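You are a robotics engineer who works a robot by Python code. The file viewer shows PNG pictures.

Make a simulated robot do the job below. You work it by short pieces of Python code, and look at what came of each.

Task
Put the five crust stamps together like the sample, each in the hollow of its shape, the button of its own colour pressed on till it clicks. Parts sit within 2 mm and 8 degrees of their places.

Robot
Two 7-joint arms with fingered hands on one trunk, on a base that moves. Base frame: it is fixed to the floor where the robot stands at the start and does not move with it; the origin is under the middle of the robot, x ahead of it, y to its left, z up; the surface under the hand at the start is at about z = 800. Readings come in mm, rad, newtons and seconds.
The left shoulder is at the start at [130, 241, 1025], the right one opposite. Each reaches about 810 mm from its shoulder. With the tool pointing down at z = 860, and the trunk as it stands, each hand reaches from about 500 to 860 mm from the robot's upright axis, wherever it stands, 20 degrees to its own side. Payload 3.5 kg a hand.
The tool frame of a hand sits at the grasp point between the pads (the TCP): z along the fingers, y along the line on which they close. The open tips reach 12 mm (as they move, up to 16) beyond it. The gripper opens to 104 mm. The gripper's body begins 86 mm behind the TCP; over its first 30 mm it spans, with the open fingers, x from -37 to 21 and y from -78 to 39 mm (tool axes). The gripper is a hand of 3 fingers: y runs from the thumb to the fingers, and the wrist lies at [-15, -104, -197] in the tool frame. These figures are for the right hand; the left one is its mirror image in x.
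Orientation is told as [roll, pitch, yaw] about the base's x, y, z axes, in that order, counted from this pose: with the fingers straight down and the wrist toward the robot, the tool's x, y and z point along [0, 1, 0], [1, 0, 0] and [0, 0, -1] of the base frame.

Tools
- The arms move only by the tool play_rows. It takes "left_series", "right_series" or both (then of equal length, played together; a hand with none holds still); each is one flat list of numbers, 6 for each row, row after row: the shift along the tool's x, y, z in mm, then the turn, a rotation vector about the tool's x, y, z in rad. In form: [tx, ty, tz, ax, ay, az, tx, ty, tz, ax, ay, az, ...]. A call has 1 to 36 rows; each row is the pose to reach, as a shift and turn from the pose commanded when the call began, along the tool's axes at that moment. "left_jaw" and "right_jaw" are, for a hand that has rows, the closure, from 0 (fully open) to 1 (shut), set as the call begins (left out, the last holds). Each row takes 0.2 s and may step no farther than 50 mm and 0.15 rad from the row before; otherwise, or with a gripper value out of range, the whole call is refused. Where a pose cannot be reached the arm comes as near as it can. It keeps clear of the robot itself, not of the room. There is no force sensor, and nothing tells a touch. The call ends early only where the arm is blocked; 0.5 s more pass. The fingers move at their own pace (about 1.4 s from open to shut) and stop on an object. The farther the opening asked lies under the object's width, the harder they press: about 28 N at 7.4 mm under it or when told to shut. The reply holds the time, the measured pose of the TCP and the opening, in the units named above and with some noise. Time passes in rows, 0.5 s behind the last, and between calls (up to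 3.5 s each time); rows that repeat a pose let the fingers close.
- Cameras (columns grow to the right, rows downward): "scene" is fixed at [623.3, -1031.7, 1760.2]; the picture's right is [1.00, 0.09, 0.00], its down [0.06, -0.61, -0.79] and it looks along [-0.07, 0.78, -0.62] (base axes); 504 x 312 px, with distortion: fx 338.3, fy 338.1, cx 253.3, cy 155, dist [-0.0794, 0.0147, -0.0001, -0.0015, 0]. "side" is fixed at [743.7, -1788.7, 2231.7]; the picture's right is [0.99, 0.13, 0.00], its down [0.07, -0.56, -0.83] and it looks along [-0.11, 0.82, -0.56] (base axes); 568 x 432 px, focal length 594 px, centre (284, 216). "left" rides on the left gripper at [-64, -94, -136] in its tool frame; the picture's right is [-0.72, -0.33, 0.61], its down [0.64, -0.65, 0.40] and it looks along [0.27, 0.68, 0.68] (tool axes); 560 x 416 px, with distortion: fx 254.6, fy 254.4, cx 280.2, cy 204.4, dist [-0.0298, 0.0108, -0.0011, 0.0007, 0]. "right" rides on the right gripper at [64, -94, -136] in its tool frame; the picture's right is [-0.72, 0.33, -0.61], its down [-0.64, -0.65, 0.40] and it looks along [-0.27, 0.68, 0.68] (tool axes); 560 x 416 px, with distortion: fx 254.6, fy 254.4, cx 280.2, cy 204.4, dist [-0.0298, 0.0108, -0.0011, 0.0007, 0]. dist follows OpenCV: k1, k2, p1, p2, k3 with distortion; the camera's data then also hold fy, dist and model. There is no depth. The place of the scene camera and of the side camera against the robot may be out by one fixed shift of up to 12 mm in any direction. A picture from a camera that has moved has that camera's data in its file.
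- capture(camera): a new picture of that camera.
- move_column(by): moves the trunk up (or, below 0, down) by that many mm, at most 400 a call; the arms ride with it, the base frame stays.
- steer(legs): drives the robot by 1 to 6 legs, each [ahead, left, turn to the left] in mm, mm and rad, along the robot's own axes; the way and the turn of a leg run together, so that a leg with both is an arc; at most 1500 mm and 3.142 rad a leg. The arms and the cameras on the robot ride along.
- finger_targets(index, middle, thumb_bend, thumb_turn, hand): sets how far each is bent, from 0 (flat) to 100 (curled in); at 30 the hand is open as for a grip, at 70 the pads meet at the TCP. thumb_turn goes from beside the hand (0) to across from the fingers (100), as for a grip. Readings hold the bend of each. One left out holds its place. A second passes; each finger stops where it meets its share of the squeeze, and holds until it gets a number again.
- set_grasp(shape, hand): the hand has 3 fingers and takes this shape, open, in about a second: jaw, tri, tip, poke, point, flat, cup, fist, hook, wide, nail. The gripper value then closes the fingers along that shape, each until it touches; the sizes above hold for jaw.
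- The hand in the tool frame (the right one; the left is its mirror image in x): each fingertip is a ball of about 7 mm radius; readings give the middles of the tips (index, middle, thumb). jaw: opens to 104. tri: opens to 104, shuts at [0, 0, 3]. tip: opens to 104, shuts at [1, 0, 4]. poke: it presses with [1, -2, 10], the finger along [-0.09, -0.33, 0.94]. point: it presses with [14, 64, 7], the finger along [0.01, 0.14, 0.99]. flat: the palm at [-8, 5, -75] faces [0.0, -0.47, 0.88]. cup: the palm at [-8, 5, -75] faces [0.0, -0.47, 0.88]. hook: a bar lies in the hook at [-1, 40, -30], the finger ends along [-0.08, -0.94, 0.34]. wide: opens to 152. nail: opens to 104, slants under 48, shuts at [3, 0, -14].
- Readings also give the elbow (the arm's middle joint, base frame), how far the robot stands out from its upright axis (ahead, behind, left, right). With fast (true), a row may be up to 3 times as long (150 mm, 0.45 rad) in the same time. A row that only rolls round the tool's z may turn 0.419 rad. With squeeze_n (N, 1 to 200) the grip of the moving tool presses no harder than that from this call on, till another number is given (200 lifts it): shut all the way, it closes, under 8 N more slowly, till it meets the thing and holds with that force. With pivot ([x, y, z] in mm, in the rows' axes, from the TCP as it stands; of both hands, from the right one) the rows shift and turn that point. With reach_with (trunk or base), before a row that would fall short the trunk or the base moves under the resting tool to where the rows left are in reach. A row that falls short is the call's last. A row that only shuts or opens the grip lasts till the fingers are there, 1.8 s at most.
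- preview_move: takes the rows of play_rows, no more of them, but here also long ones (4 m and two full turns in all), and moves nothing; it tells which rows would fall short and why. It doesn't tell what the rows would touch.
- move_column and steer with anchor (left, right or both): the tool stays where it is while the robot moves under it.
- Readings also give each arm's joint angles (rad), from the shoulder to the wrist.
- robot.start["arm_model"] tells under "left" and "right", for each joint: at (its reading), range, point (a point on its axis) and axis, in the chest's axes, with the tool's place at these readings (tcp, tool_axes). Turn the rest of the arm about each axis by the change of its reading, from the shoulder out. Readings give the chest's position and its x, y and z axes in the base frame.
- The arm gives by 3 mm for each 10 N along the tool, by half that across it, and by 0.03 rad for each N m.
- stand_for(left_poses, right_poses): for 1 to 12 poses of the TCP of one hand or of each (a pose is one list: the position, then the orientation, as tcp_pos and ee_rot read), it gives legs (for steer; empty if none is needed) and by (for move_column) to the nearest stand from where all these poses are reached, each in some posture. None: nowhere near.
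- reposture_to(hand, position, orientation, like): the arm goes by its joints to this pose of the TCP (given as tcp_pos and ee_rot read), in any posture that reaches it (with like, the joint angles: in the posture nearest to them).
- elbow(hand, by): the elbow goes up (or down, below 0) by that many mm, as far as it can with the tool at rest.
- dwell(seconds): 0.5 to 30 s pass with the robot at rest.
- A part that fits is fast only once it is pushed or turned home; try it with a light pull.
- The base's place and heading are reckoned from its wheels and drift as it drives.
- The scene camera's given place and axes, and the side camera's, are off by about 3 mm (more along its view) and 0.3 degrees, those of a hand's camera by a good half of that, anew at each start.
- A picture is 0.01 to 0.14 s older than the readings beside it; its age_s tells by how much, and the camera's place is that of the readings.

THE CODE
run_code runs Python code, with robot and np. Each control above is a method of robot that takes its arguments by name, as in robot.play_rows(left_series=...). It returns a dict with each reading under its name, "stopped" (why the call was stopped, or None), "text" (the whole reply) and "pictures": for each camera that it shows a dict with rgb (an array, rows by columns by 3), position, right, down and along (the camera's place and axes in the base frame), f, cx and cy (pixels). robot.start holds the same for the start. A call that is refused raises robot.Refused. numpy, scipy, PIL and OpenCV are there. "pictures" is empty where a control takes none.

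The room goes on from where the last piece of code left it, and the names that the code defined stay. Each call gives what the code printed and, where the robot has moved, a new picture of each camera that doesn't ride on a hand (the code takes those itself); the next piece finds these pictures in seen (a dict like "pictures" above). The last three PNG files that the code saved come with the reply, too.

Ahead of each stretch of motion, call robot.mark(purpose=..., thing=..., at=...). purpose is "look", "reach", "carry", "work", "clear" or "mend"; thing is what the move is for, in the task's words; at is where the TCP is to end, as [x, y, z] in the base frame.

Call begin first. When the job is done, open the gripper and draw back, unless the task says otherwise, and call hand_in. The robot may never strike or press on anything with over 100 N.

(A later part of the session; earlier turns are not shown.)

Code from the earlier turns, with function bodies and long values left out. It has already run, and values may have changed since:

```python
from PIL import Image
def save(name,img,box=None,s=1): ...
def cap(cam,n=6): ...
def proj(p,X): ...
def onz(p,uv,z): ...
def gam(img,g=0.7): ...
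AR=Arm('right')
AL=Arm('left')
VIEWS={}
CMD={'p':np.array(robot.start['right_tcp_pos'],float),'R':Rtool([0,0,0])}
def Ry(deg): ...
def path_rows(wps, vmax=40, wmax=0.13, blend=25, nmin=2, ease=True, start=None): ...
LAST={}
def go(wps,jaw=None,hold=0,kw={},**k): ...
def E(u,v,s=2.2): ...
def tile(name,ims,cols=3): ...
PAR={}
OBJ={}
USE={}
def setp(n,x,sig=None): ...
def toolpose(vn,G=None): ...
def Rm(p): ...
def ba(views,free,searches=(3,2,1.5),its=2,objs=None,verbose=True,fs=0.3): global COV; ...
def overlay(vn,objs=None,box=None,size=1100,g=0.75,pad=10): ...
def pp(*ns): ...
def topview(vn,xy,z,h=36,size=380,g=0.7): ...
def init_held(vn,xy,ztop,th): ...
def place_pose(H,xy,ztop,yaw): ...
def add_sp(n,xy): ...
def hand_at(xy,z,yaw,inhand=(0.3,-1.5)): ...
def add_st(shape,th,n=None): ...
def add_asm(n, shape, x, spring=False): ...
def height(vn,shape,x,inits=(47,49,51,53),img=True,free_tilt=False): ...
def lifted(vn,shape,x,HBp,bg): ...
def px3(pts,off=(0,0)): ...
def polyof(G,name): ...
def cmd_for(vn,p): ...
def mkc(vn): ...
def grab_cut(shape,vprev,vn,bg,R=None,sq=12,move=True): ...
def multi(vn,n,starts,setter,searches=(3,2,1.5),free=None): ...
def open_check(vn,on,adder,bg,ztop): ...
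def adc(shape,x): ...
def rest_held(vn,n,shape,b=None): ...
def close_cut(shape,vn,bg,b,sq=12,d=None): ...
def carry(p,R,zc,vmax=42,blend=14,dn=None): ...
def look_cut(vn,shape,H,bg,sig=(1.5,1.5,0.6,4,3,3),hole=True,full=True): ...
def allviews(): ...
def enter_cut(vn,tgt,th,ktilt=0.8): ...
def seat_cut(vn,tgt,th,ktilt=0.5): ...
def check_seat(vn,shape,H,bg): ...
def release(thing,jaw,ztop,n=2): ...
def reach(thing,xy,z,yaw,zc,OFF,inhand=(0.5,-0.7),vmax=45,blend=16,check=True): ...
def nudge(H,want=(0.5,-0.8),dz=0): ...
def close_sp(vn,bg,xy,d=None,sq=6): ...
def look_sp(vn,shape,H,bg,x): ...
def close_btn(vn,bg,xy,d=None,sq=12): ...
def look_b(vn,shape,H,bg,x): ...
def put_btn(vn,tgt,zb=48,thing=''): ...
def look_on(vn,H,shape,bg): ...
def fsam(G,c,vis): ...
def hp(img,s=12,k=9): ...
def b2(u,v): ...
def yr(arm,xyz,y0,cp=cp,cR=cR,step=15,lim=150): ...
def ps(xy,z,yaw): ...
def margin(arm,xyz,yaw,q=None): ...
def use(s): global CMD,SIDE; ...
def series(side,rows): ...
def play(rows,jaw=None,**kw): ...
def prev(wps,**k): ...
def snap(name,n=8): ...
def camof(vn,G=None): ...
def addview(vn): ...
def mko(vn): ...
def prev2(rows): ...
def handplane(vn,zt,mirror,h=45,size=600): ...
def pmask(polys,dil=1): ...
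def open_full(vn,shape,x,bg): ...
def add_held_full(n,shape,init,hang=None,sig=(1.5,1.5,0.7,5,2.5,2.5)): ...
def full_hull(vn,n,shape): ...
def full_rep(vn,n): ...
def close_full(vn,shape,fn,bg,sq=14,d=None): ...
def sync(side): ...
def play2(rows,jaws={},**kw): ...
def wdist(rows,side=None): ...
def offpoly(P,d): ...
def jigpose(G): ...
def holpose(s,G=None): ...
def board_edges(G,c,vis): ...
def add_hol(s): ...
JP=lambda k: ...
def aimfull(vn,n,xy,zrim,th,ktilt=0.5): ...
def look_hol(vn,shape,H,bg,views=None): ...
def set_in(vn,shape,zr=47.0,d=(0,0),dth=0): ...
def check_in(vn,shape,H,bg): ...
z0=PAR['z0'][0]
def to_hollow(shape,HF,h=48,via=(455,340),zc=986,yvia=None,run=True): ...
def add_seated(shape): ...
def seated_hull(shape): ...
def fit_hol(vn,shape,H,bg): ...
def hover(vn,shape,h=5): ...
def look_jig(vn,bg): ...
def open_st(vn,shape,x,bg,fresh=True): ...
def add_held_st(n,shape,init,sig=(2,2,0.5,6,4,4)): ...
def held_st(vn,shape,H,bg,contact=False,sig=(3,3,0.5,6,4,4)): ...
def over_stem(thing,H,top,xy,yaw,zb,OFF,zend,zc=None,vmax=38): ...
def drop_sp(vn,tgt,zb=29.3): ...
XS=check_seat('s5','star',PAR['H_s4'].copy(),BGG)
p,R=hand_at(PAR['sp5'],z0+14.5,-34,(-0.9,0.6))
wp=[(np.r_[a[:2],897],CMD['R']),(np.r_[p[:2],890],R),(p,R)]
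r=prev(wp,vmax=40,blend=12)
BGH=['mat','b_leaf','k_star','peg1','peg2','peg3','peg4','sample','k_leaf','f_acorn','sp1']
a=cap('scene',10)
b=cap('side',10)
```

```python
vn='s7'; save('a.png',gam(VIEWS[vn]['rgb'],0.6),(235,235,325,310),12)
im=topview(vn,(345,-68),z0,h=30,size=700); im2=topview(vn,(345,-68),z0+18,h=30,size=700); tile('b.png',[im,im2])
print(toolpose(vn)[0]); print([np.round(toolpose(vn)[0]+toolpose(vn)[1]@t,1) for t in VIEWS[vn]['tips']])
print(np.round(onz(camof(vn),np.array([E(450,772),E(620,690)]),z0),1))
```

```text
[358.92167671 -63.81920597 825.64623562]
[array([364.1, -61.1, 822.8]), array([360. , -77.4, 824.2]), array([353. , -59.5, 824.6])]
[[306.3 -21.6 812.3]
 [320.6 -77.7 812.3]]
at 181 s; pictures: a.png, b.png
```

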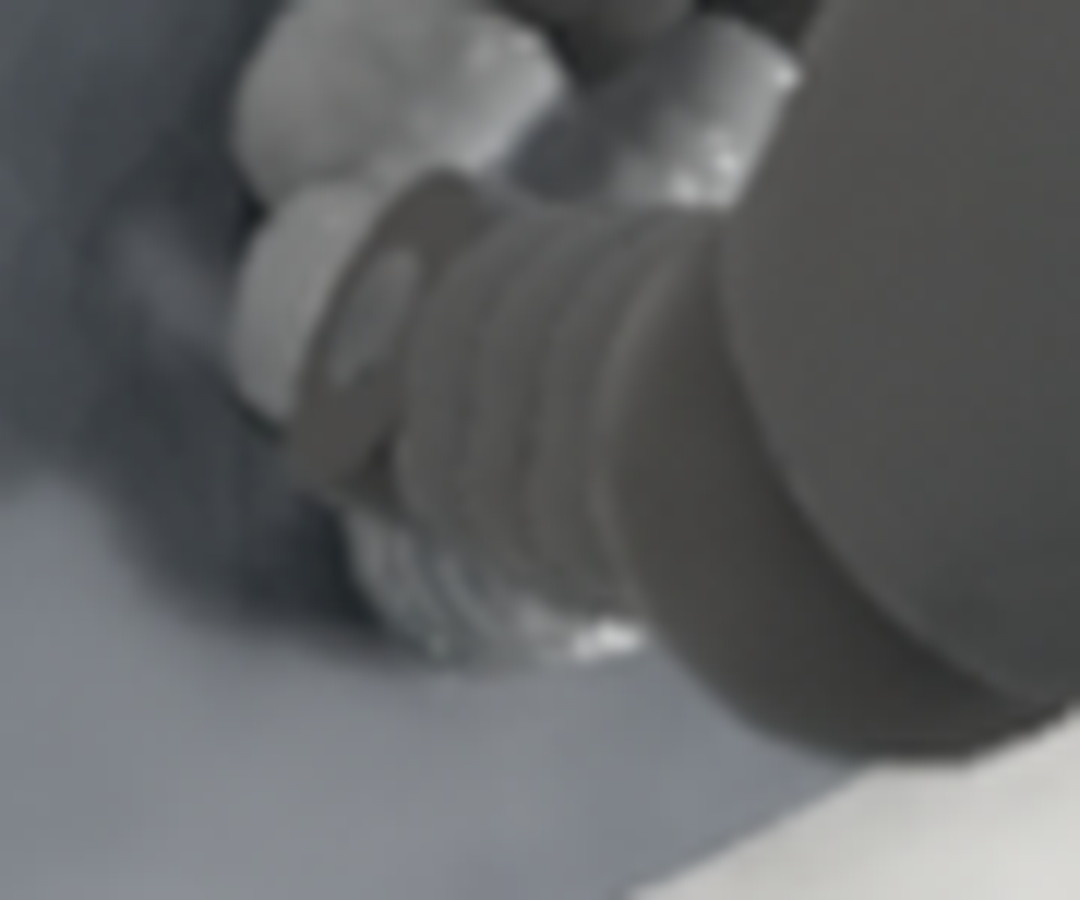

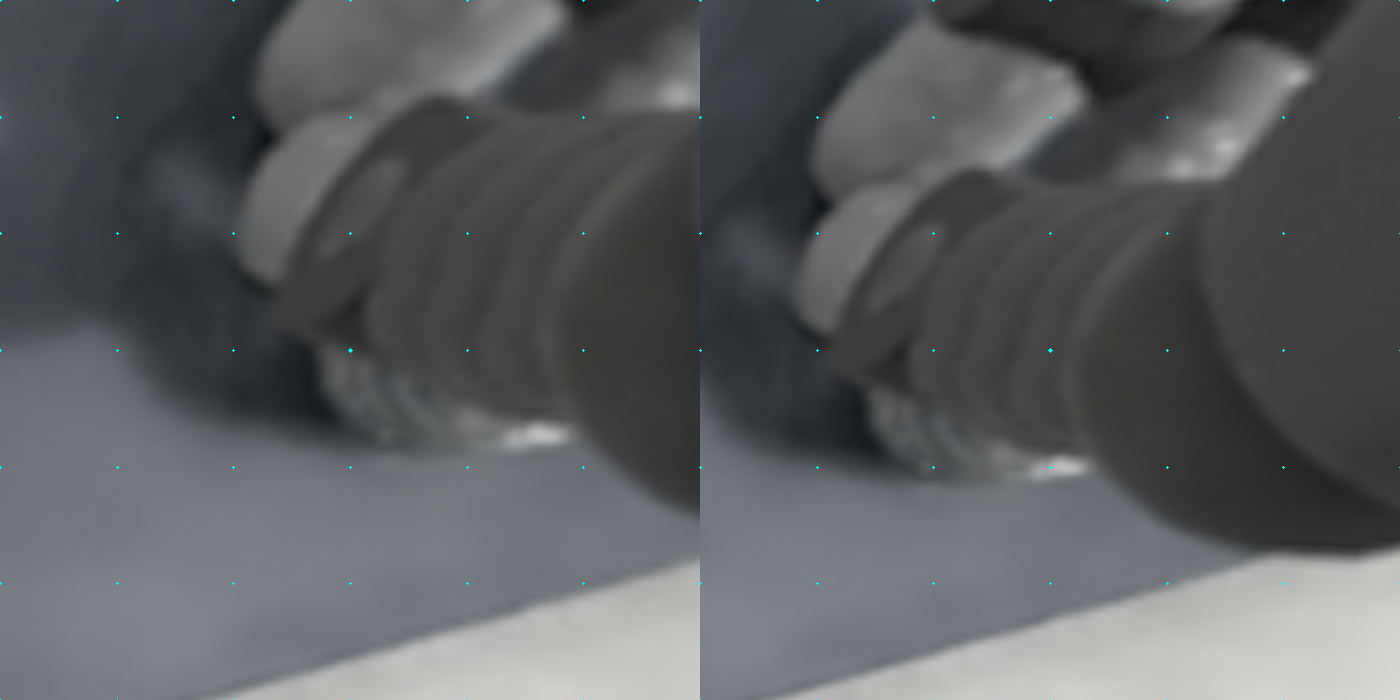

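```python
for vn in VIEWS:
    for o in USE.get(vn,[]):
        if (o in('sp4b','sp4c','sp2g','sp3b','sp5b') or o.startswith('tmp_') and o in PAR and len(PAR[o])==2 and 'dsp' in OBJ[o]['p']):
            tp=toolpose(vn)[0]; H_=init_held(vn,PAR[o][:2],z0+18.3,0)
            if np.hypot(*H_[:2])<20: print(vn,o,np.round(H_[:3],2),'z %.1f read %.1f'%(tp[2]-z0,VIEWS[vn]['tcp'][2]-z0),VIEWS[vn]['tips'].tolist())
add_sp('sp5c',np.array([345.4,-74.4]))
Image.fromarray(overlay('s7',['sp5c'],box=(235,235,325,325),size=700)).save('b.png')
q=np.array(LAST['right_joint angles'])
for yw in (-34,-37,-40,-44):
    p,R=hand_at((345.4,-74.4),z0+15.5,yw,(-1.2,0)); print(yw,wdist([(p,R)]),margin(AR,p,yw,q)); prev([(p,R)])
```

```text
h7 sp2g [-1.61 -1.09  4.1 ] z 14.2 read 14.2 [[5.7, 9.6, 3.9], [-11.4, 10.5, 3.9], [-0.2, -15.9, 2.9]]
p8 sp4b [-1.99  0.51  5.03] z 13.3 read 12.7 [[5.5, 26.2, 4.5], [-11.4, 26.0, 3.4], [-0.5, -26.3, 2.6]]
p9 tmp_p9 [-0.13 -4.74  3.42] z 14.9 read 14.3 [[6.1, 9.0, 5.5], [-10.4, 13.3, 4.0], [0.1, -14.0, 4.5]]
p10 sp4c [-1.06 -1.17  4.49] z 13.8 read 14.5 [[5.8, 22.7, 4.5], [-11.5, 22.9, 4.0], [0.4, -23.8, 2.8]]
p11 tmp_p11 [-1.18  1.34  4.57] z 13.7 read 13.8 [[5.8, 12.3, 3.5], [-10.5, 6.5, 4.2], [-0.2, -17.6, 3.5]]
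a10 sp3b [-0.63  0.99  5.89] z 12.4 read 11.2 [[6.6, 27.7, 3.5], [-10.5, 28.0, 4.3], [-0.6, -28.6, 3.0]]
a11 tmp_a11 [-1.03  0.59  3.42] z 14.9 read 14.9 [[5.9, 11.4, 4.0], [-11.4, 10.5, 3.2], [-0.3, -16.4, 3.2]]
s6 sp5b [-0.93  1.31  5.32] z 13.0 read 15.1 [[6.0, 28.0, 4.2], [-10.8, 27.6, 4.5], [-0.4, -28.5, 3.4]]
s7 tmp_s7 [-1.13 -4.3   4.95] z 13.4 read 12.9 [[5.2, 2.8, 2.9], [-10.7, 8.4, 1.5], [0.3, -7.3, 1.0]]
-34 [244.] (0.03, array([ 2.51, -0.  , -1.89,  2.48,  1.63, -1.53,  2.96]))
right hand would fall short: row 1, 2 (row 1: the arm would meet the robot's body; short by 9.0 mm and 0.0 rad; the last pose is in reach with the trunk moved by 100.0 mm; with reach_with the robot looks for a place from which the rows are in reach)
right fingertips at the last pose, as now bent (base frame): [[351.0, -73.0, 826.0], [346.0, -90.0, 826.0], [339.0, -72.0, 828.0]]
-37 [250.] (0.03, array([ 2.63, -0.05, -1.95,  2.46,  1.69, -1.4 ,  2.97]))
right hand would fall short: row 1, 2 (row 1: the arm would meet the robot's body; short by 9.0 mm and 0.035 rad; the last pose is in reach with the trunk moved by 100.0 mm; with reach_with the robot looks for a place from which the rows are in reach)
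right fingertips at the last pose, as now bent (base frame): [[351.0, -73.0, 826.0], [345.0, -90.0, 826.0], [339.0, -71.0, 828.0]]
-40 [255.] (0.03, array([ 2.74, -0.11, -2.  ,  2.44,  1.77, -1.28,  2.97]))
right hand would fall short: row 1, 2, 3 (row 1: the arm would meet the robot's body; short by 6.0 mm and 0.035 rad; the last pose is in reach with the trunk moved by 100.0 mm; with reach_with the robot looks for a place from which the rows are in reach)
right fingertips at the last pose, as now bent (base frame): [[351.0, -74.0, 826.0], [344.0, -90.0, 826.0], [339.0, -71.0, 828.0]]
-44 [262.] (0.03, array([ 2.82, -0.16, -2.03,  2.41,  1.86, -1.19,  2.97]))
right hand would fall short: row 1, 2, 3 (row 1: the arm would meet the robot's body; short by 5.0 mm and 0.052 rad; the last pose is in reach with the trunk moved by -50.0 mm; with reach_with the robot looks for a place from which the rows are in reach)
right fingertips at the last pose, as now bent (base frame): [[351.0, -74.0, 826.0], [343.0, -90.0, 826.0], [339.0, -71.0, 828.0]]
at 181 s; pictures: scene, side, b.png
```

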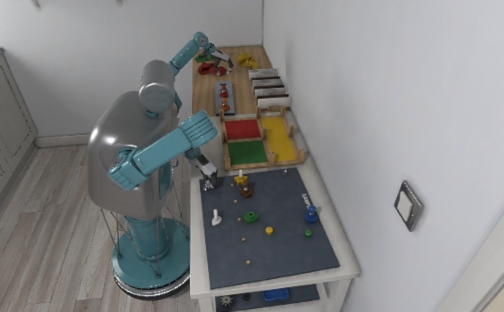

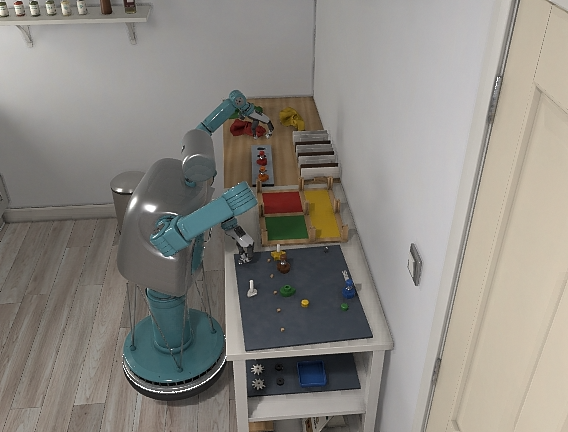

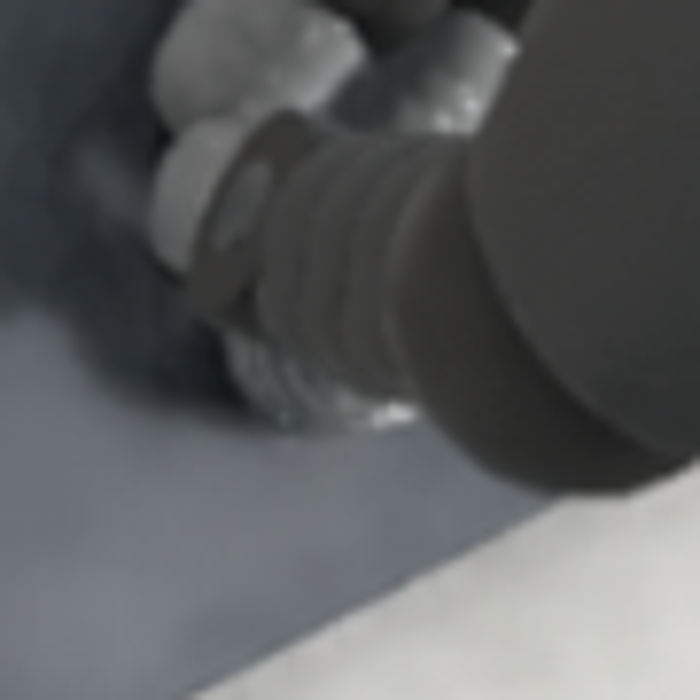

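```python
use('left')
for yw in (-120,-105,-90,-75,-60,-45,-30):
    p,R=hand_at((345.4,-74.4),z0+15.5,yw,(-1.2,0)); p2,_=hand_at((479.3,-18),z0+44,yw,(-1.2,0))
    print(yw,wdist([(p,R),(p2,R)]),margin(AL,p,yw),margin(AL,p2,yw))
    r=robot.preview_move(left_series=series('left',[(np.array([450,340,965.]),Ry(0)),(np.array([420,100,950.]),Ry(yw*0.7)),(p+[0,0,90],R),(p,R)])); print('   ',r['text'].split('\n')[0][:260])
use('right')
```

```text
-120 [365. 451.] (0.3, array([ 1.61,  0.21, -1.31,  1.99,  1.63, -1.25, -0.38])) (0.3, array([ 1.68,  0.3 , -1.19,  1.57,  1.85, -1.45, -0.84]))
    every row is in reach
-105 [338. 424.] (0.3, array([ 1.63,  0.26, -1.34,  2.11,  1.46, -1.18, -0.03])) (0.3, array([ 1.68,  0.37, -1.21,  1.71,  1.74, -1.32, -0.54]))
    every row is in reach
-90 [314. 397.] (0.3, array([ 1.68,  0.28, -1.4 ,  2.21,  1.26, -1.17,  0.36])) (0.3, array([ 1.69,  0.43, -1.24,  1.84,  1.59, -1.23, -0.21]))
    left hand would fall short: row 4 (row 4: the arm would meet the other arm; short by 68.0 mm and 0.0 rad; another posture of the arm reaches the last pose; with reach_with the robot looks for a place from which the rows are in reach)
-75 [294. 373.] (0.2, array([ 1.72,  0.25, -1.44,  2.29,  1.08, -1.25,  0.74])) (0.3, array([ 1.71,  0.46, -1.28,  1.96,  1.41, -1.19,  0.16]))
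    left hand would fall short: row 3, 4 (row 3: the arm would meet the other arm; short by 9.0 mm and 0.017 rad; the last pose is in reach with the trunk moved by 100.0 mm; with reach_with the robot looks for a place from which the rows are in reach)
-60 [281. 352.] (0.1, array([ 1.79,  0.2 , -1.5 ,  2.34,  0.96, -1.37,  1.12])) (0.3, array([ 1.75,  0.46, -1.32,  2.05,  1.22, -1.23,  0.54]))
    left hand would fall short: row 3, 4 (row 3: the arm would meet the other arm; short by 30.0 mm and 0.052 rad; the last pose is in reach with the trunk moved by 100.0 mm; with reach_with the robot looks for a place from which the rows are in reach)
-45 [278. 338.] (0.1, array([ 1.88,  0.11, -1.57,  2.35,  0.93, -1.5 ,  1.48])) (0.3, array([ 1.81,  0.43, -1.39,  2.11,  1.08, -1.32,  0.91]))
    left hand would fall short: row 3, 4 (row 3: the arm would meet the other arm; short by 46.0 mm and 0.052 rad; the last pose is in reach with the trunk moved by 150.0 mm; with reach_with the robot looks for a place from which the rows are in reach)
-30 [284. 332.] (0.1, array([ 1.97,  0.  , -1.62,  2.32,  0.98, -1.63,  1.81])) (0.3, array([ 1.87,  0.37, -1.46,  2.13,  1.01, -1.46,  1.24]))
    left hand would fall short: row 3, 4 (row 3: the arm would meet the other arm; short by 90.0 mm and 0.07 rad; the last pose is in reach with the trunk moved by 150.0 mm; with reach_with the robot looks for a place from which the rows are in reach)
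at 181 s; pictures: scene, side
```

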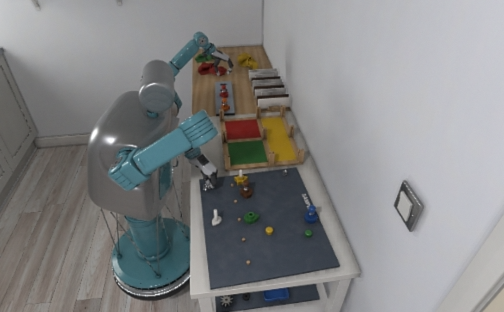

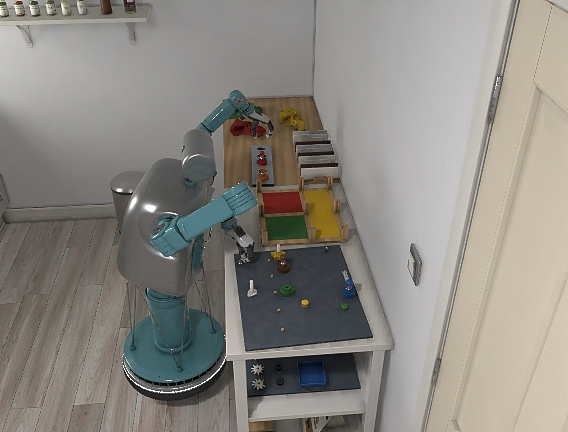

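```python
Q,_=offpoly(polyof(PAR,'P_leaf'),-4.4); print(np.round(Q,1))
setp('Q_leaf',np.r_[Q[0,0],Q[1:5].ravel(),Q[5,0]],[1.0]*10)
setp('s_leaf',[415.0,-239.2,-109],[3,3,10]); add_st('leaf',-109)
vs=[]
for vn in VIEWS:
    if VIEWS[vn].get('ext') or 'v:'+vn not in PAR or vn not in USE: continue
    c=camof(vn); X=np.array([[415,-239,z0+4]]); cc=(X-c['position'])@Rm(c).T
    if cc[0,2]<=30 or np.hypot(*(cc[0,:2]/cc[0,2]))>1.3: continue
    uv=proj(c,X)[0]
    if 15<uv[0]<545 and 15<uv[1]<400 and not VIEWS[vn].get('mask',np.zeros((416,560),bool))[int(uv[1]),int(uv[0])]: vs.append((round(np.linalg.norm(cc)),vn))
vs=[v for _,v in sorted(vs)]; print(vs)
use_=vs[:6]; OLD={v:list(USE[v]) for v in use_}
for v in use_: USE[v]=['s_leaf']
ba(use_,lambda k:k=='s_leaf',searches=(3,2,1.5)); ba(use_,lambda k:k in('s_leaf','Q_leaf'),searches=(2,1.5,1.5)); pp('s_leaf','Q_leaf')
tile('a.png',[overlay(v,['s_leaf'],size=420,pad=8) for v in use_],3)
for v in use_: USE[v]=OLD[v]
a=CMD['p'].copy()
for yw in (-70,-75,-80,-85):
    p,R=hand_at(PAR['s_leaf'][:2],z0+54,yw,(-1.0,1.5)); wp=[(np.r_[a[:2],870],CMD['R']),([405,-150,900],Ry((yw-34)/2)),(np.r_[p[:2],900],R),(p,R)]
    print(yw,wdist(path_rows(wp,vmax=40,blend=12)),margin(AR,p,yw)); prev(wp,vmax=40,blend=12)
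```

```text
[[ 24.5   0. ]
 [ 16.9   7.7]
 [  6.2  13.4]
 [ -7.1  15.7]
 [-17.7   9.9]
 [-21.6   0. ]
 [-17.7  -9.9]
 [ -7.1 -15.7]
 [  6.2 -13.4]
 [ 16.9  -7.7]]
['p11', 'p10', 'p8', 'p9', 'a3', 'a4']
p11 s_leaf:58/0.27
p10 s_leaf:58/0.25
p8 s_leaf:61/0.23
p9 s_leaf:69/0.30
a3 s_leaf:35/0.21
a4 s_leaf:35/0.26
p11 s_leaf:58/0.14
p10 s_leaf:58/0.14
p8 s_leaf:61/0.10
p9 s_leaf:69/0.15
a3 s_leaf:36/0.20
a4 s_leaf:34/0.26
  s_leaf [ 415.92 -239.42 -114.2 ] +-[0.02 0.03 0.19]
  Q_leaf [ 24.85  17.19   7.67   6.07  13.83  -6.89  15.82 -18.28   9.5  -22.19] +-[0.17 0.41 0.29 0.39 0.15 0.32 0.14 0.24 0.22 0.18]
-70 [262. 264. 262. 265. 265. 262. 263. 258. 256.] (0.03, array([ 2.34,  0.73, -1.87,  2.44,  1.61, -1.95,  2.84]))
every row is in reach
-75 [262. 264. 264. 269. 270. 269. 271. 267. 265.] (0.1, array([ 2.44,  0.68, -1.98,  2.4 ,  1.68, -1.87,  2.9 ]))
every row is in reach
-80 [262. 265. 266. 270. 276. 275. 276. 280. 276. 274.] (0.1, array([ 2.72,  0.52, -2.29,  2.37,  1.82, -1.58,  2.9 ]))
every row is in reach
-85 [262. 265. 267. 271. 277. 281. 281. 284. 289. 285. 283.] (0.1, array([ 2.83,  0.39, -2.42,  2.33,  1.92, -1.43,  2.9 ]))
every row is in reach
at 181 s; pictures: scene, side, a.png
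```

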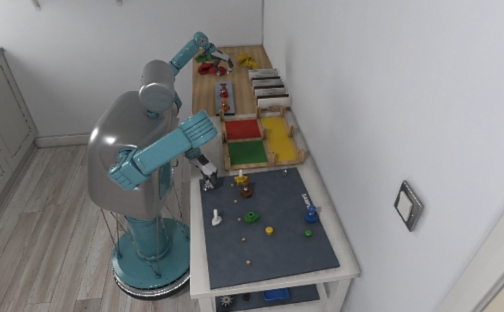

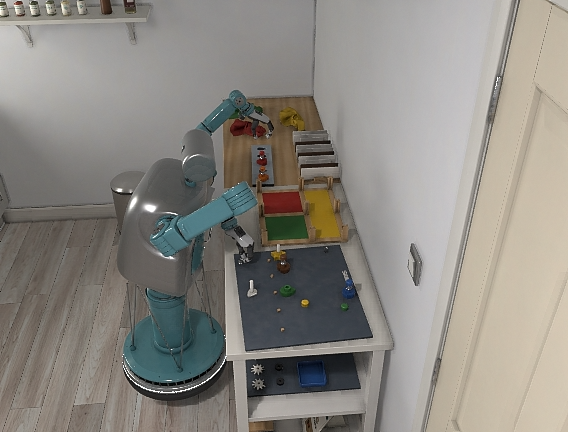

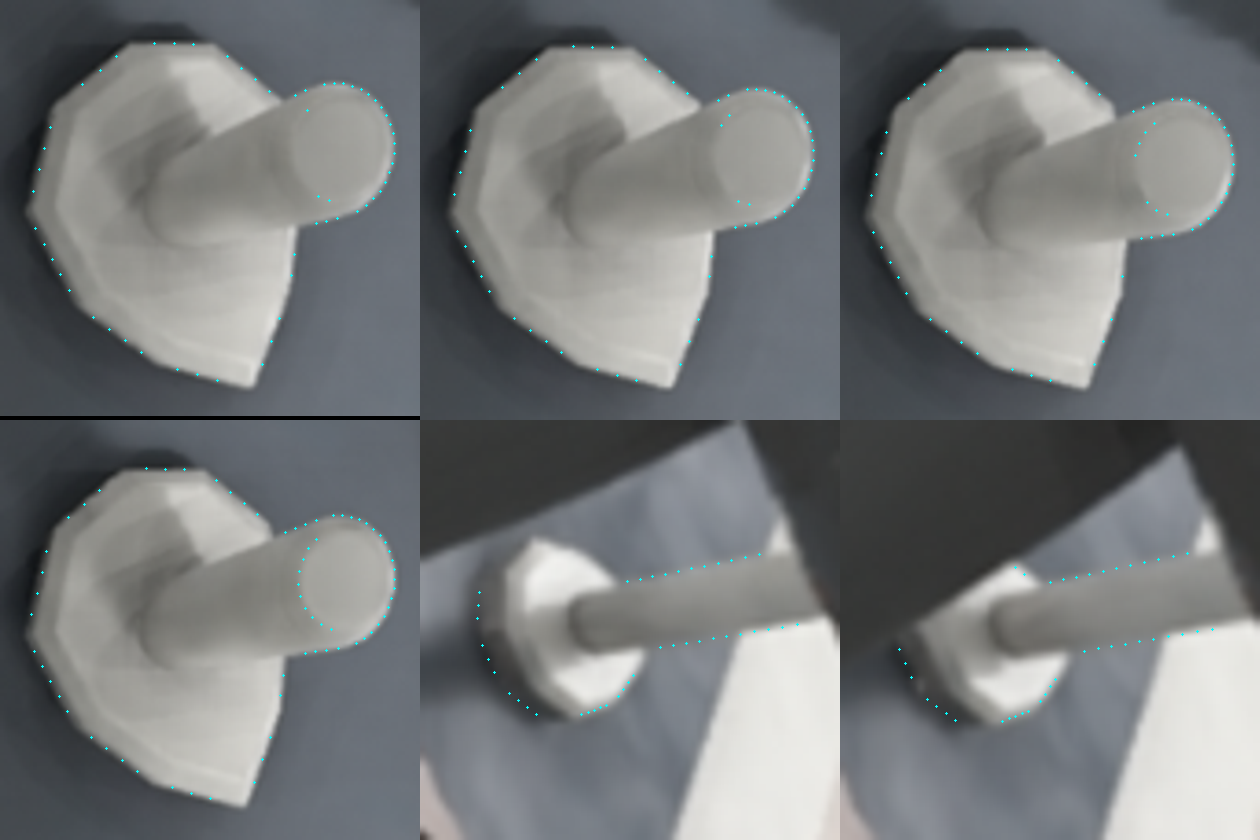

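```python
release('spring',0.62,870)
vn='s8'; v=snap(vn); addview(vn); save('c.png',gam(v['rgb'],0.65),(215,205,345,335),7)
p,R=hand_at(PAR['s_leaf'][:2],z0+54,-76,(-1.0,1.5)); robot.mark(purpose='reach',thing='leaf plunger',at=[float(x) for x in p]); p=p-[-1,-1,1]
a=CMD['p'].copy()
wp=[(np.r_[a[:2]+[3,0],872],CMD['R']),([410,-150,900],Ry(-55)),(np.r_[p[:2],900],R),(p,R)]
r=prev(wp,vmax=40,blend=12); assert 'every row' in r['text']
go(wp,vmax=40,blend=12)
BGI=['mat','b_leaf','k_star','peg2','peg3','peg4','peg5','sample','k_leaf','f_acorn']
H=open_st('l1','leaf',PAR['s_leaf'].copy(),BGI)
save('a.png',gam(VIEWS['l1']['rgb'],0.8),None,2.2)
```

```text
right t 182.4 rows 2 stop None tcp [357.6 -63.8 825.2] err [-2.  -1.2 -0.6] [-0.001 -0.001  0.006] gap 37.5 tips [[5.9, 25.6, 3.8], [-11.1, 26.8, 4.0], [0.1, -27.7, 2.7]] q [2.503, -0.012, -1.902, 2.424, 1.614, -1.534, 2.906]
every row is in reach
right t 184.8 rows 10 stop None tcp [ 413.6 -241.8  867.1] err [-2.1 -2.   1.8] [0.    0.002 0.004] gap 37.5 tips [[5.9, 25.6, 3.8], [-11.1, 26.8, 4.0], [0.1, -27.7, 2.7]] q [2.609, 0.613, -2.154, 2.396, 1.738, -1.71, 2.88]
48.2 (71, 0.21527726860424087) [ 415.76 -239.61 -114.3 ]
48.1 (72, 0.22469072771512766) [ 415.74 -239.63 -114.27]
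48.1 (72, 0.22273443727695647) [ 415.74 -239.64 -114.23]
l1 mat:25/0.17 b_leaf:127/0.18 k_star:82/0.11 peg2:20/0.12 peg3:20/0.08 peg4:20/0.09 peg5:20/0.17 t_l1:72/0.23
  t_l1 [ 415.69 -239.7  -114.25] +-[0.11 0.17 1.2 ]
l1 fit [ 414.12 -240.32  867.08] | cam [ 1.4  0.7  0.7  1.6 -1.1  0.8] | read [-0.5 -1.5  0.  -2.2  0.2  0.9] | cmd [ 1.6  0.6 -1.8 -2.7 -2.  -3.5]
stem top in hand [ -0.23   1.67   4.75 -38.45]
at 185 s; pictures: scene, side, c.png, b.png, a.png
```

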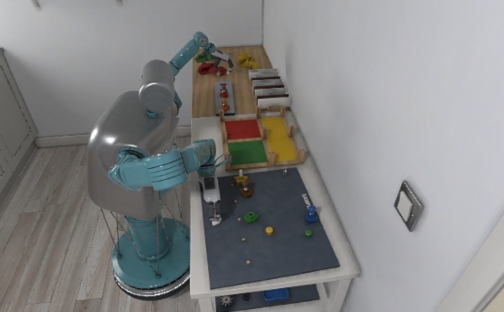

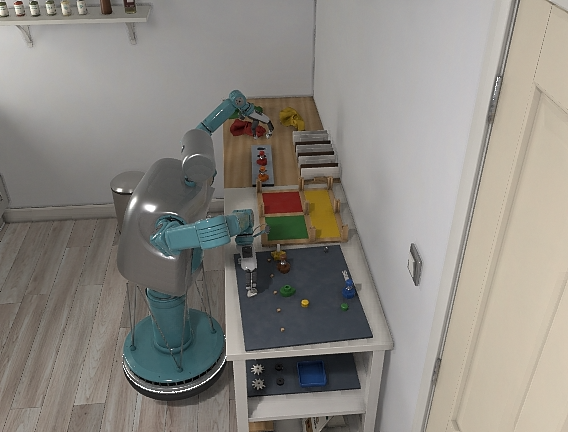

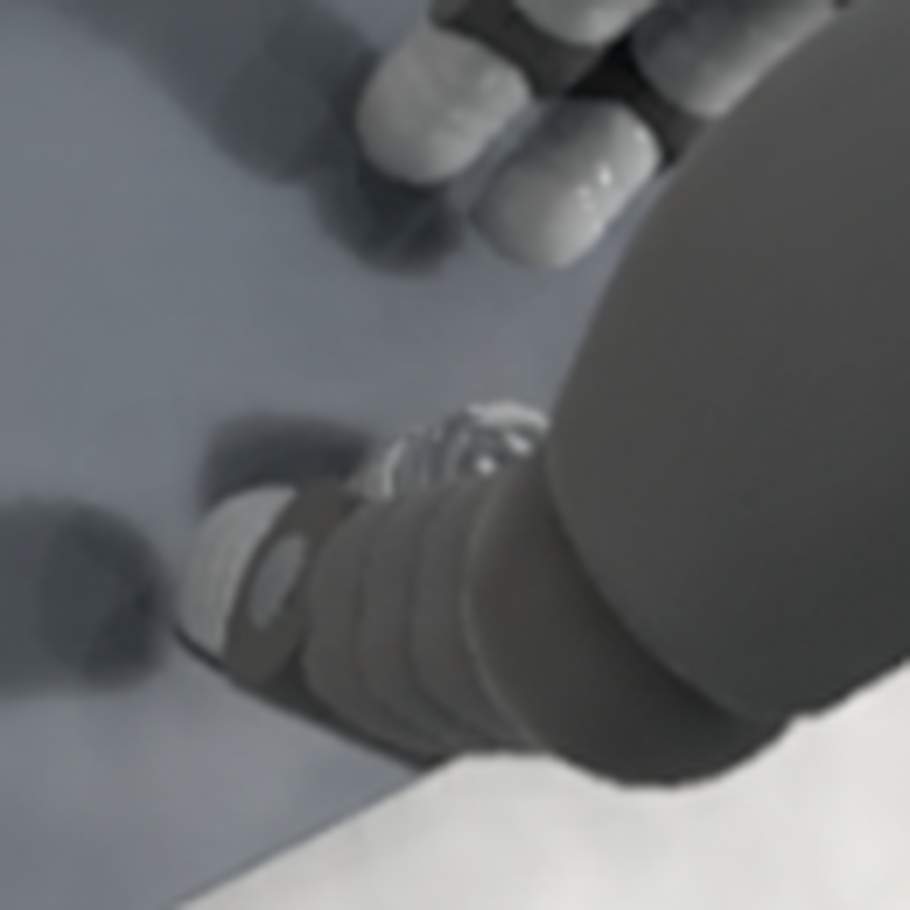

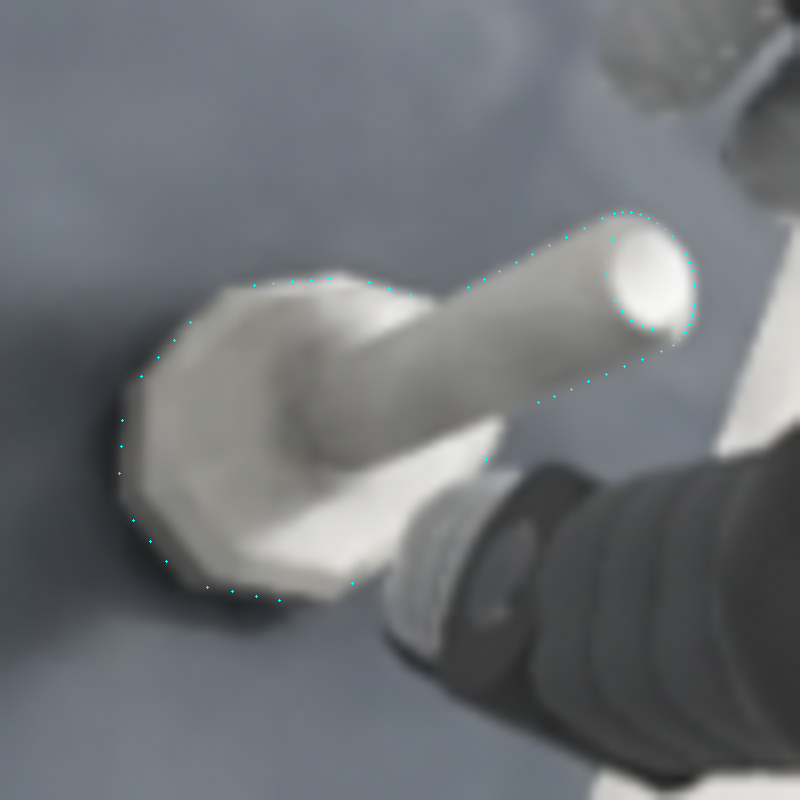

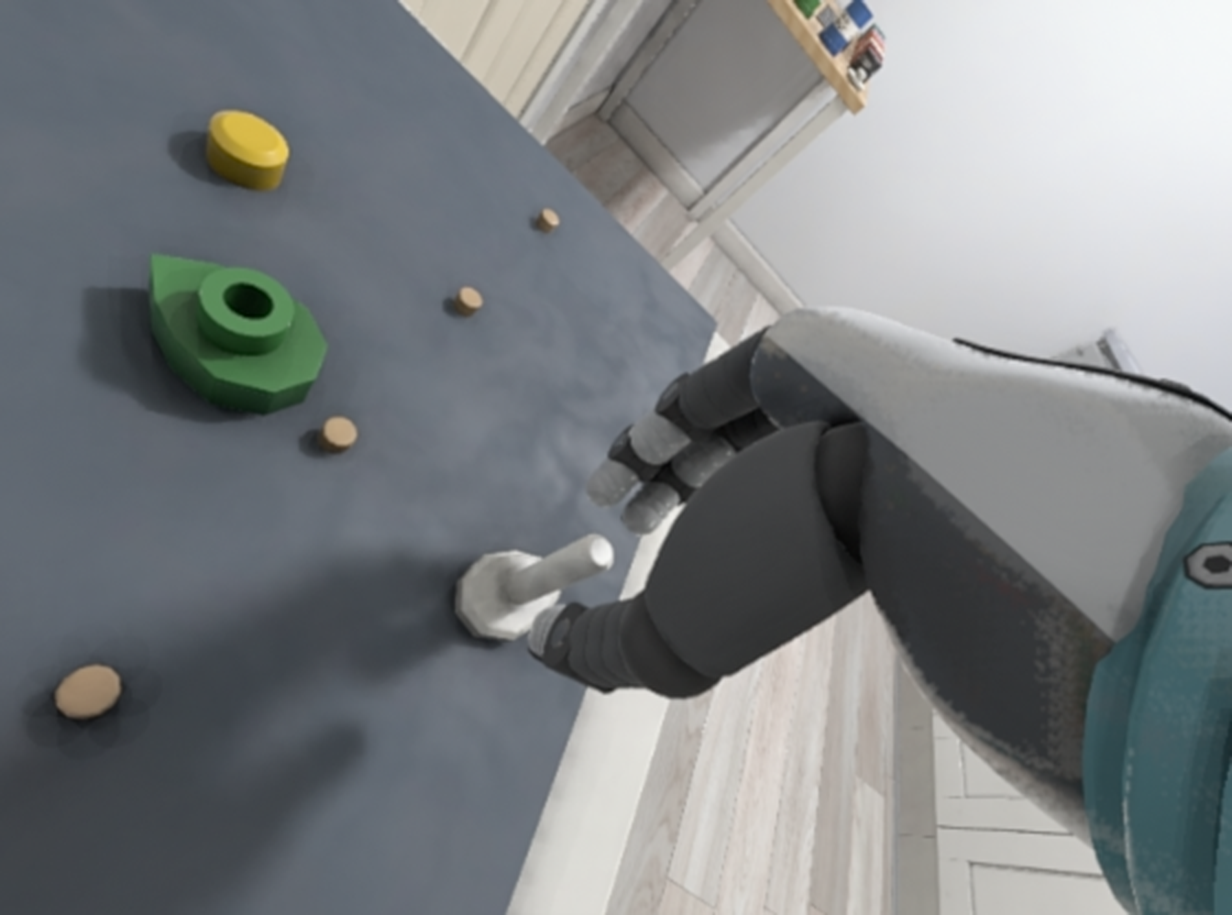

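```python
play([(CMD['p'],CMD['R'])],jaw=1.0,squeeze_n=7)
H=held_st('l2','leaf',np.array([0,2,4.8,-38.4,0,0]),BGI,True)
```

```text
right t 186.5 rows 1 stop None tcp [ 413.7 -241.6  867.4] err [-2.  -1.8  2.1] [0.003 0.001 0.004] gap 4.8 tips [[6.0, 9.5, 4.0], [-11.2, 4.8, 3.8], [-0.2, -14.4, 3.5]] q [2.609, 0.613, -2.154, 2.396, 1.738, -1.71, 2.88]
42.5 (61, 0.18322561631514955) [ -0.61   1.35   4.68 -38.61  -0.08  -0.58]
42.5 (61, 0.159454524848548) [ -0.58   1.34   4.67 -38.65  -0.07  -0.57]
36.3 (59, 0.27249109418827977) [ -0.15   1.35   4.62 -38.78  -0.11  -0.11]
  H_l2 [ -0.61   1.35   4.68 -38.61  -0.08  -0.58] +-[0.48 0.35 0.48 2.28 0.53 0.5 ]
l2 fit [ 414.15 -240.17  867.25] | cam [ 1.3  0.8  0.9  1.6 -0.2  0.8] | read [-0.5 -1.4  0.1 -0.2  0.1  0.6] | cmd [ 1.5  0.4 -2.  -3.1 -0.7 -3.8]
bottom [ 415.35 -239.67  812.39] heading -114.4 tilt [-0.03  0.4 ] over mat 0.1
at 187 s; pictures: scene, side, b.png
```

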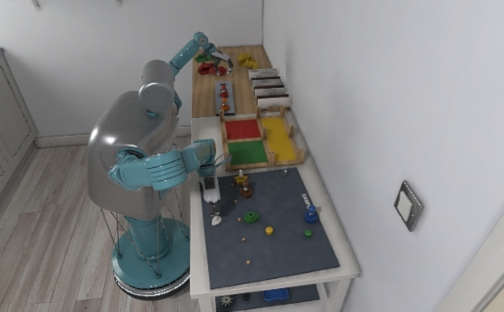

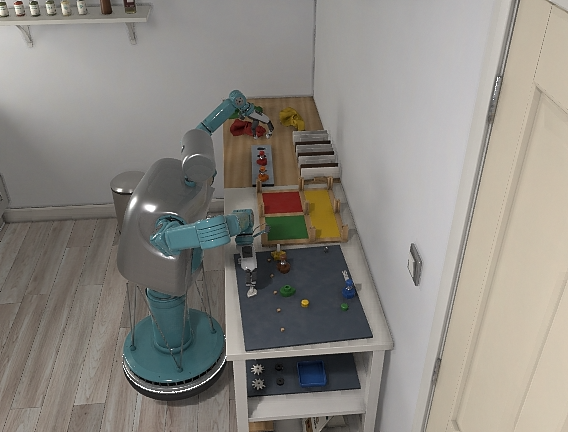

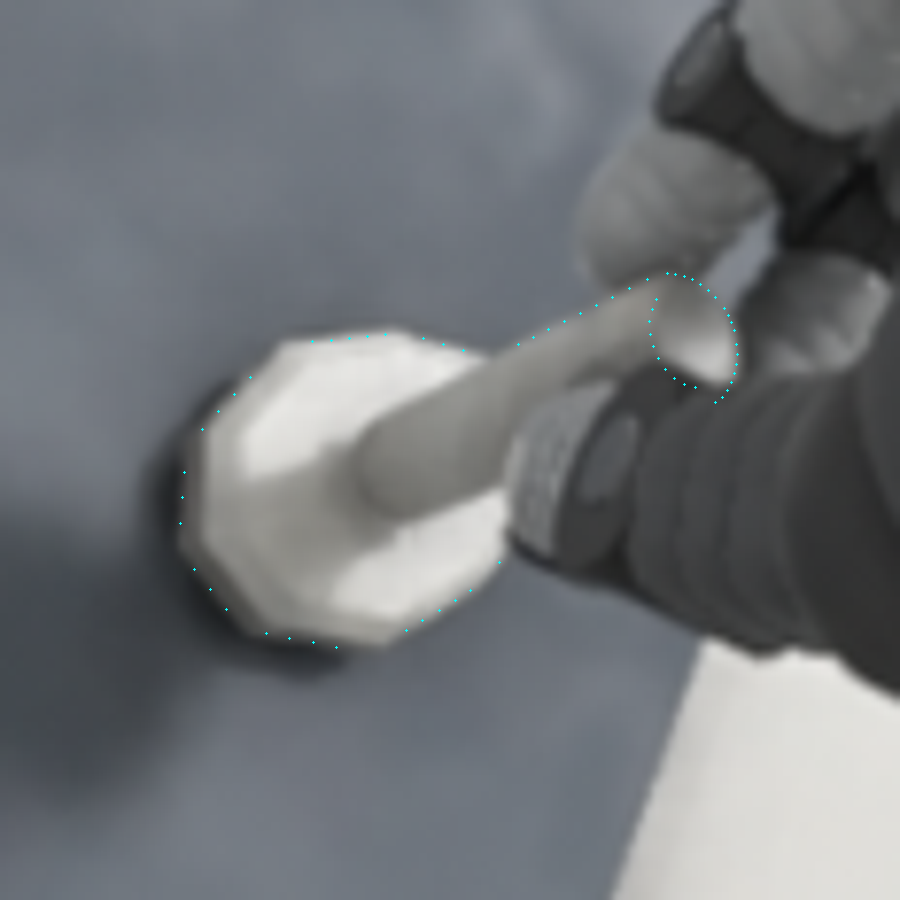

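```python
Hs=H.copy(); pB=(600,-78)
p,R=place_pose(Hs,pB,z0+59.5,14); p[2]=CMD['p'][2]+0.6
robot.mark(purpose='carry',thing='leaf plunger',at=[float(x) for x in p])
a=CMD['p'].copy(); zc=a[2]+44
wp=[(np.r_[a[:2],zc],CMD['R']),([530,-175,zc],Ry(-35)),(np.r_[p[:2],zc],R),(p,R)]
rows=path_rows(wp,vmax=32,blend=12,wmax=0.14); print(wdist(rows)); r=prev(wp,vmax=32,blend=12,wmax=0.14); assert 'every row' in r['text'] and wdist(rows).min()>250
go(wp,vmax=32,blend=12,wmax=0.14)
BGJ=['mat','b_leaf','k_star','peg1','peg2','peg3','sp1','sample','k_leaf']
H=held_st('l3','leaf',Hs,BGJ,True); save('a.png',gam(VIEWS['l3']['rgb'],0.8),None,2.2)
```

```text
[270. 280. 288. 298. 309. 320. 333. 341. 347. 356. 366. 377. 391. 399. 396. 395.]
every row is in reach
right t 190.2 rows 16 stop None tcp [599.1 -80.7 868. ] err [-1.8 -1.5  2.1] [ 0.005 -0.001  0.001] gap 2.6 tips [[6.9, 8.1, 5.4], [-11.0, 6.0, 2.6], [0.3, -11.8, 2.7]] q [2.334, 0.511, -1.991, 1.864, 1.262, -0.993, 1.257]
29.6 (50, 0.2514491491471402) [ -0.83  -0.25   4.71 -31.14  -0.89   0.13]
25.4 (51, 0.25125793750334796) [ -0.03   0.65   4.74 -40.53  -0.28   1.64]
21.9 (50, 0.5452961450152307) [ -0.4    0.5    4.74 -38.28  -0.02   1.35]
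  H_l3 [ -0.83  -0.25   4.71 -31.14  -0.89   0.13] +-[0.55 0.42 0.47 2.29 0.48 0.57]
l3 fit [599.36 -79.79 867.85] | cam [-0.1  0.2 -0.1  0.4  2.9 -0.5] | read [-0.3 -0.9  0.1  2.   0.2  0.1] | cmd [ 1.6  0.6 -2.  -3.4  0.9 -0.6]
bottom [598.76 -80.98 813.02] heading -17.1 tilt [-0.14  0.71] over mat 0.7
at 190 s; pictures: scene, side, b.png, a.png
```

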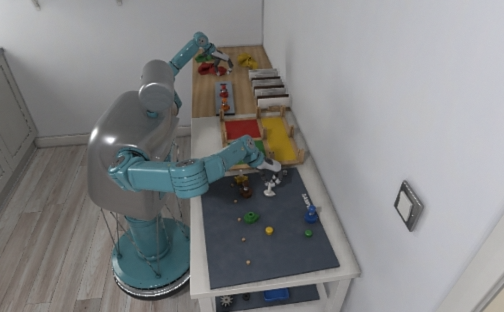

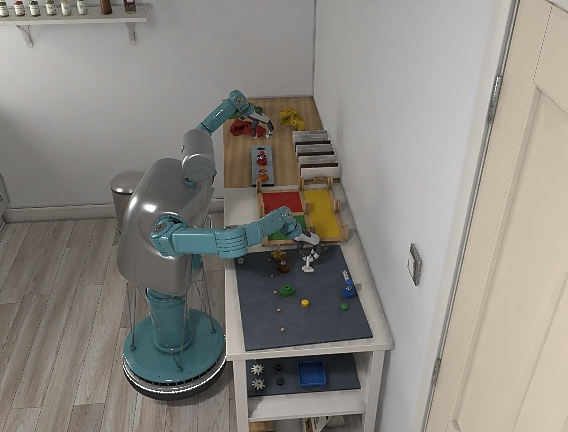

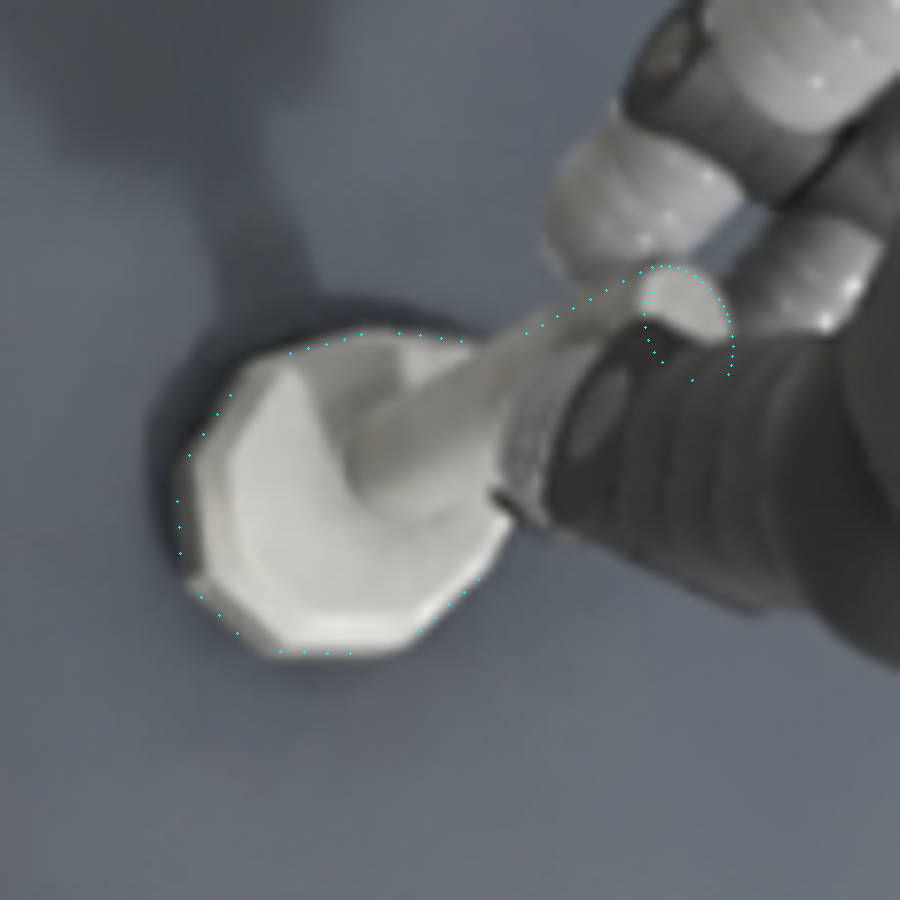

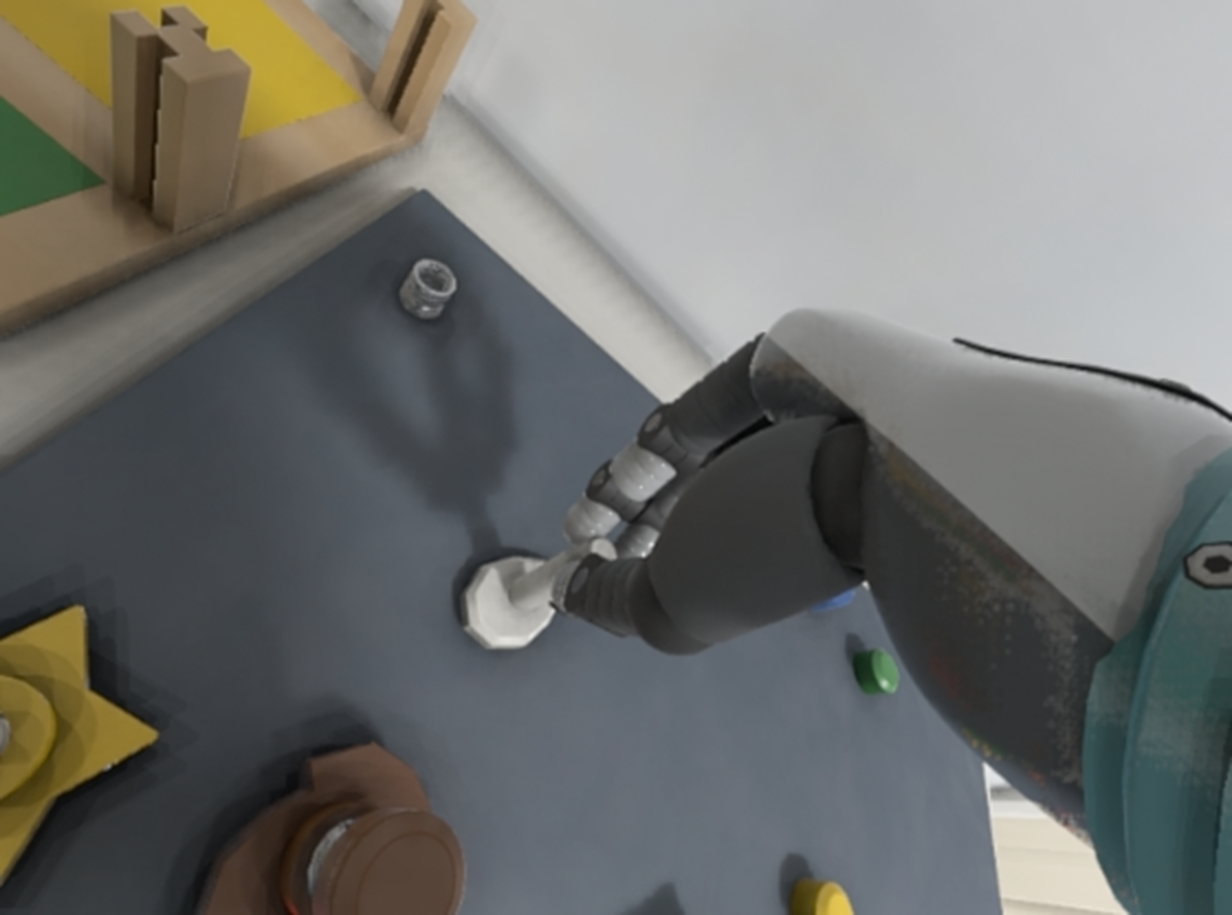

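```python
release('leaf plunger',0.57,900)
open_st('l4','leaf',np.array([599.,-80.5,-19.]),BGJ)
setp('s_leaf',PAR['t_l4'].copy(),[3,3,8])
reach('leaf cutter',PAR['b_leaf'][:2].copy(),z0+28.3,18,902,np.array([-1.2,-0.6,1.2]),inhand=(-1.0,-0.4),vmax=40,blend=12)
BGK=['mat','k_star','peg1','peg2','peg3','peg4','sp1','sample','k_leaf','f_acorn','s_leaf']
H=open_check('l5','b_leaf2',adc('leaf',PAR['b_leaf'].copy()),BGK,28.66)
save('a.png',gam(VIEWS['l5']['rgb'],0.8),None,2.2)
```

```text
right t 192.0 rows 2 stop None tcp [599.3 -81.1 868. ] err [-1.6 -1.9  2.1] [ 0.005  0.001 -0.   ] gap 44.6 tips [[6.9, 28.4, 3.9], [-10.9, 29.1, 4.0], [0.0, -30.0, 2.9]] q [2.334, 0.513, -1.991, 1.864, 1.264, -0.993, 1.255]
55.9 (73, 0.13391882023469628) [599.61 -80.12 -20.03]
55.8 (73, 0.14386687477282573) [599.62 -80.11 -19.95]
55.8 (73, 0.15274504190964516) [599.61 -80.12 -19.76]
l4 mat:25/0.07 k_star:36/0.28 sp1:75/0.13 k_leaf:66/0.16 t_l4:73/0.14
  t_l4 [599.68 -80.17 -19.68] +-[0.21 0.26 1.2 ]
l4 fit [599.48 -80.16 868.1 ] | cam [-0.2  0.1 -0.3  0.3  1.8 -0.3] | read [-0.2 -0.9 -0.1  1.5  0.4 -0. ] | cmd [ 1.4  1.  -2.2 -3.3 -0.8  0.3]
stem top in hand [  0.19  -0.05   3.73 -33.67]
every row is in reach
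right t 194.0 rows 8 stop None tcp [ 538.8 -216.7  841.7] err [-2.7  1.6  2.3] [-0.002  0.004 -0.   ] gap 44.6 tips [[6.9, 28.4, 3.9], [-10.9, 29.1, 4.0], [0.0, -30.0, 2.9]] q [2.36, 1.049, -2.091, 2.189, 1.173, -0.932, 0.981]
l5 mat:34/0.26 peg2:20/0.12 peg3:20/0.14 peg4:20/0.06 sp1:18/0.60 sample:80/0.15 f_acorn:136/0.56 s_leaf:86/0.16 b_leaf2:95/0.12
l5 fit [ 539.82 -217.75  841.9 ] | cam [ 0.   0.4 -0.6  1.   2.3  0.4] | read [-1.   1.  -0.2 -0.4  2.8  0.2] | cmd [ 1.7 -0.5 -2.5  2.1 -1.6  0.4]
b_leaf2 [ 539.47 -219.57   16.89] in hand [-0.89 -1.62 -0.96]
at 194 s; pictures: scene, side, b.png, a.png
```

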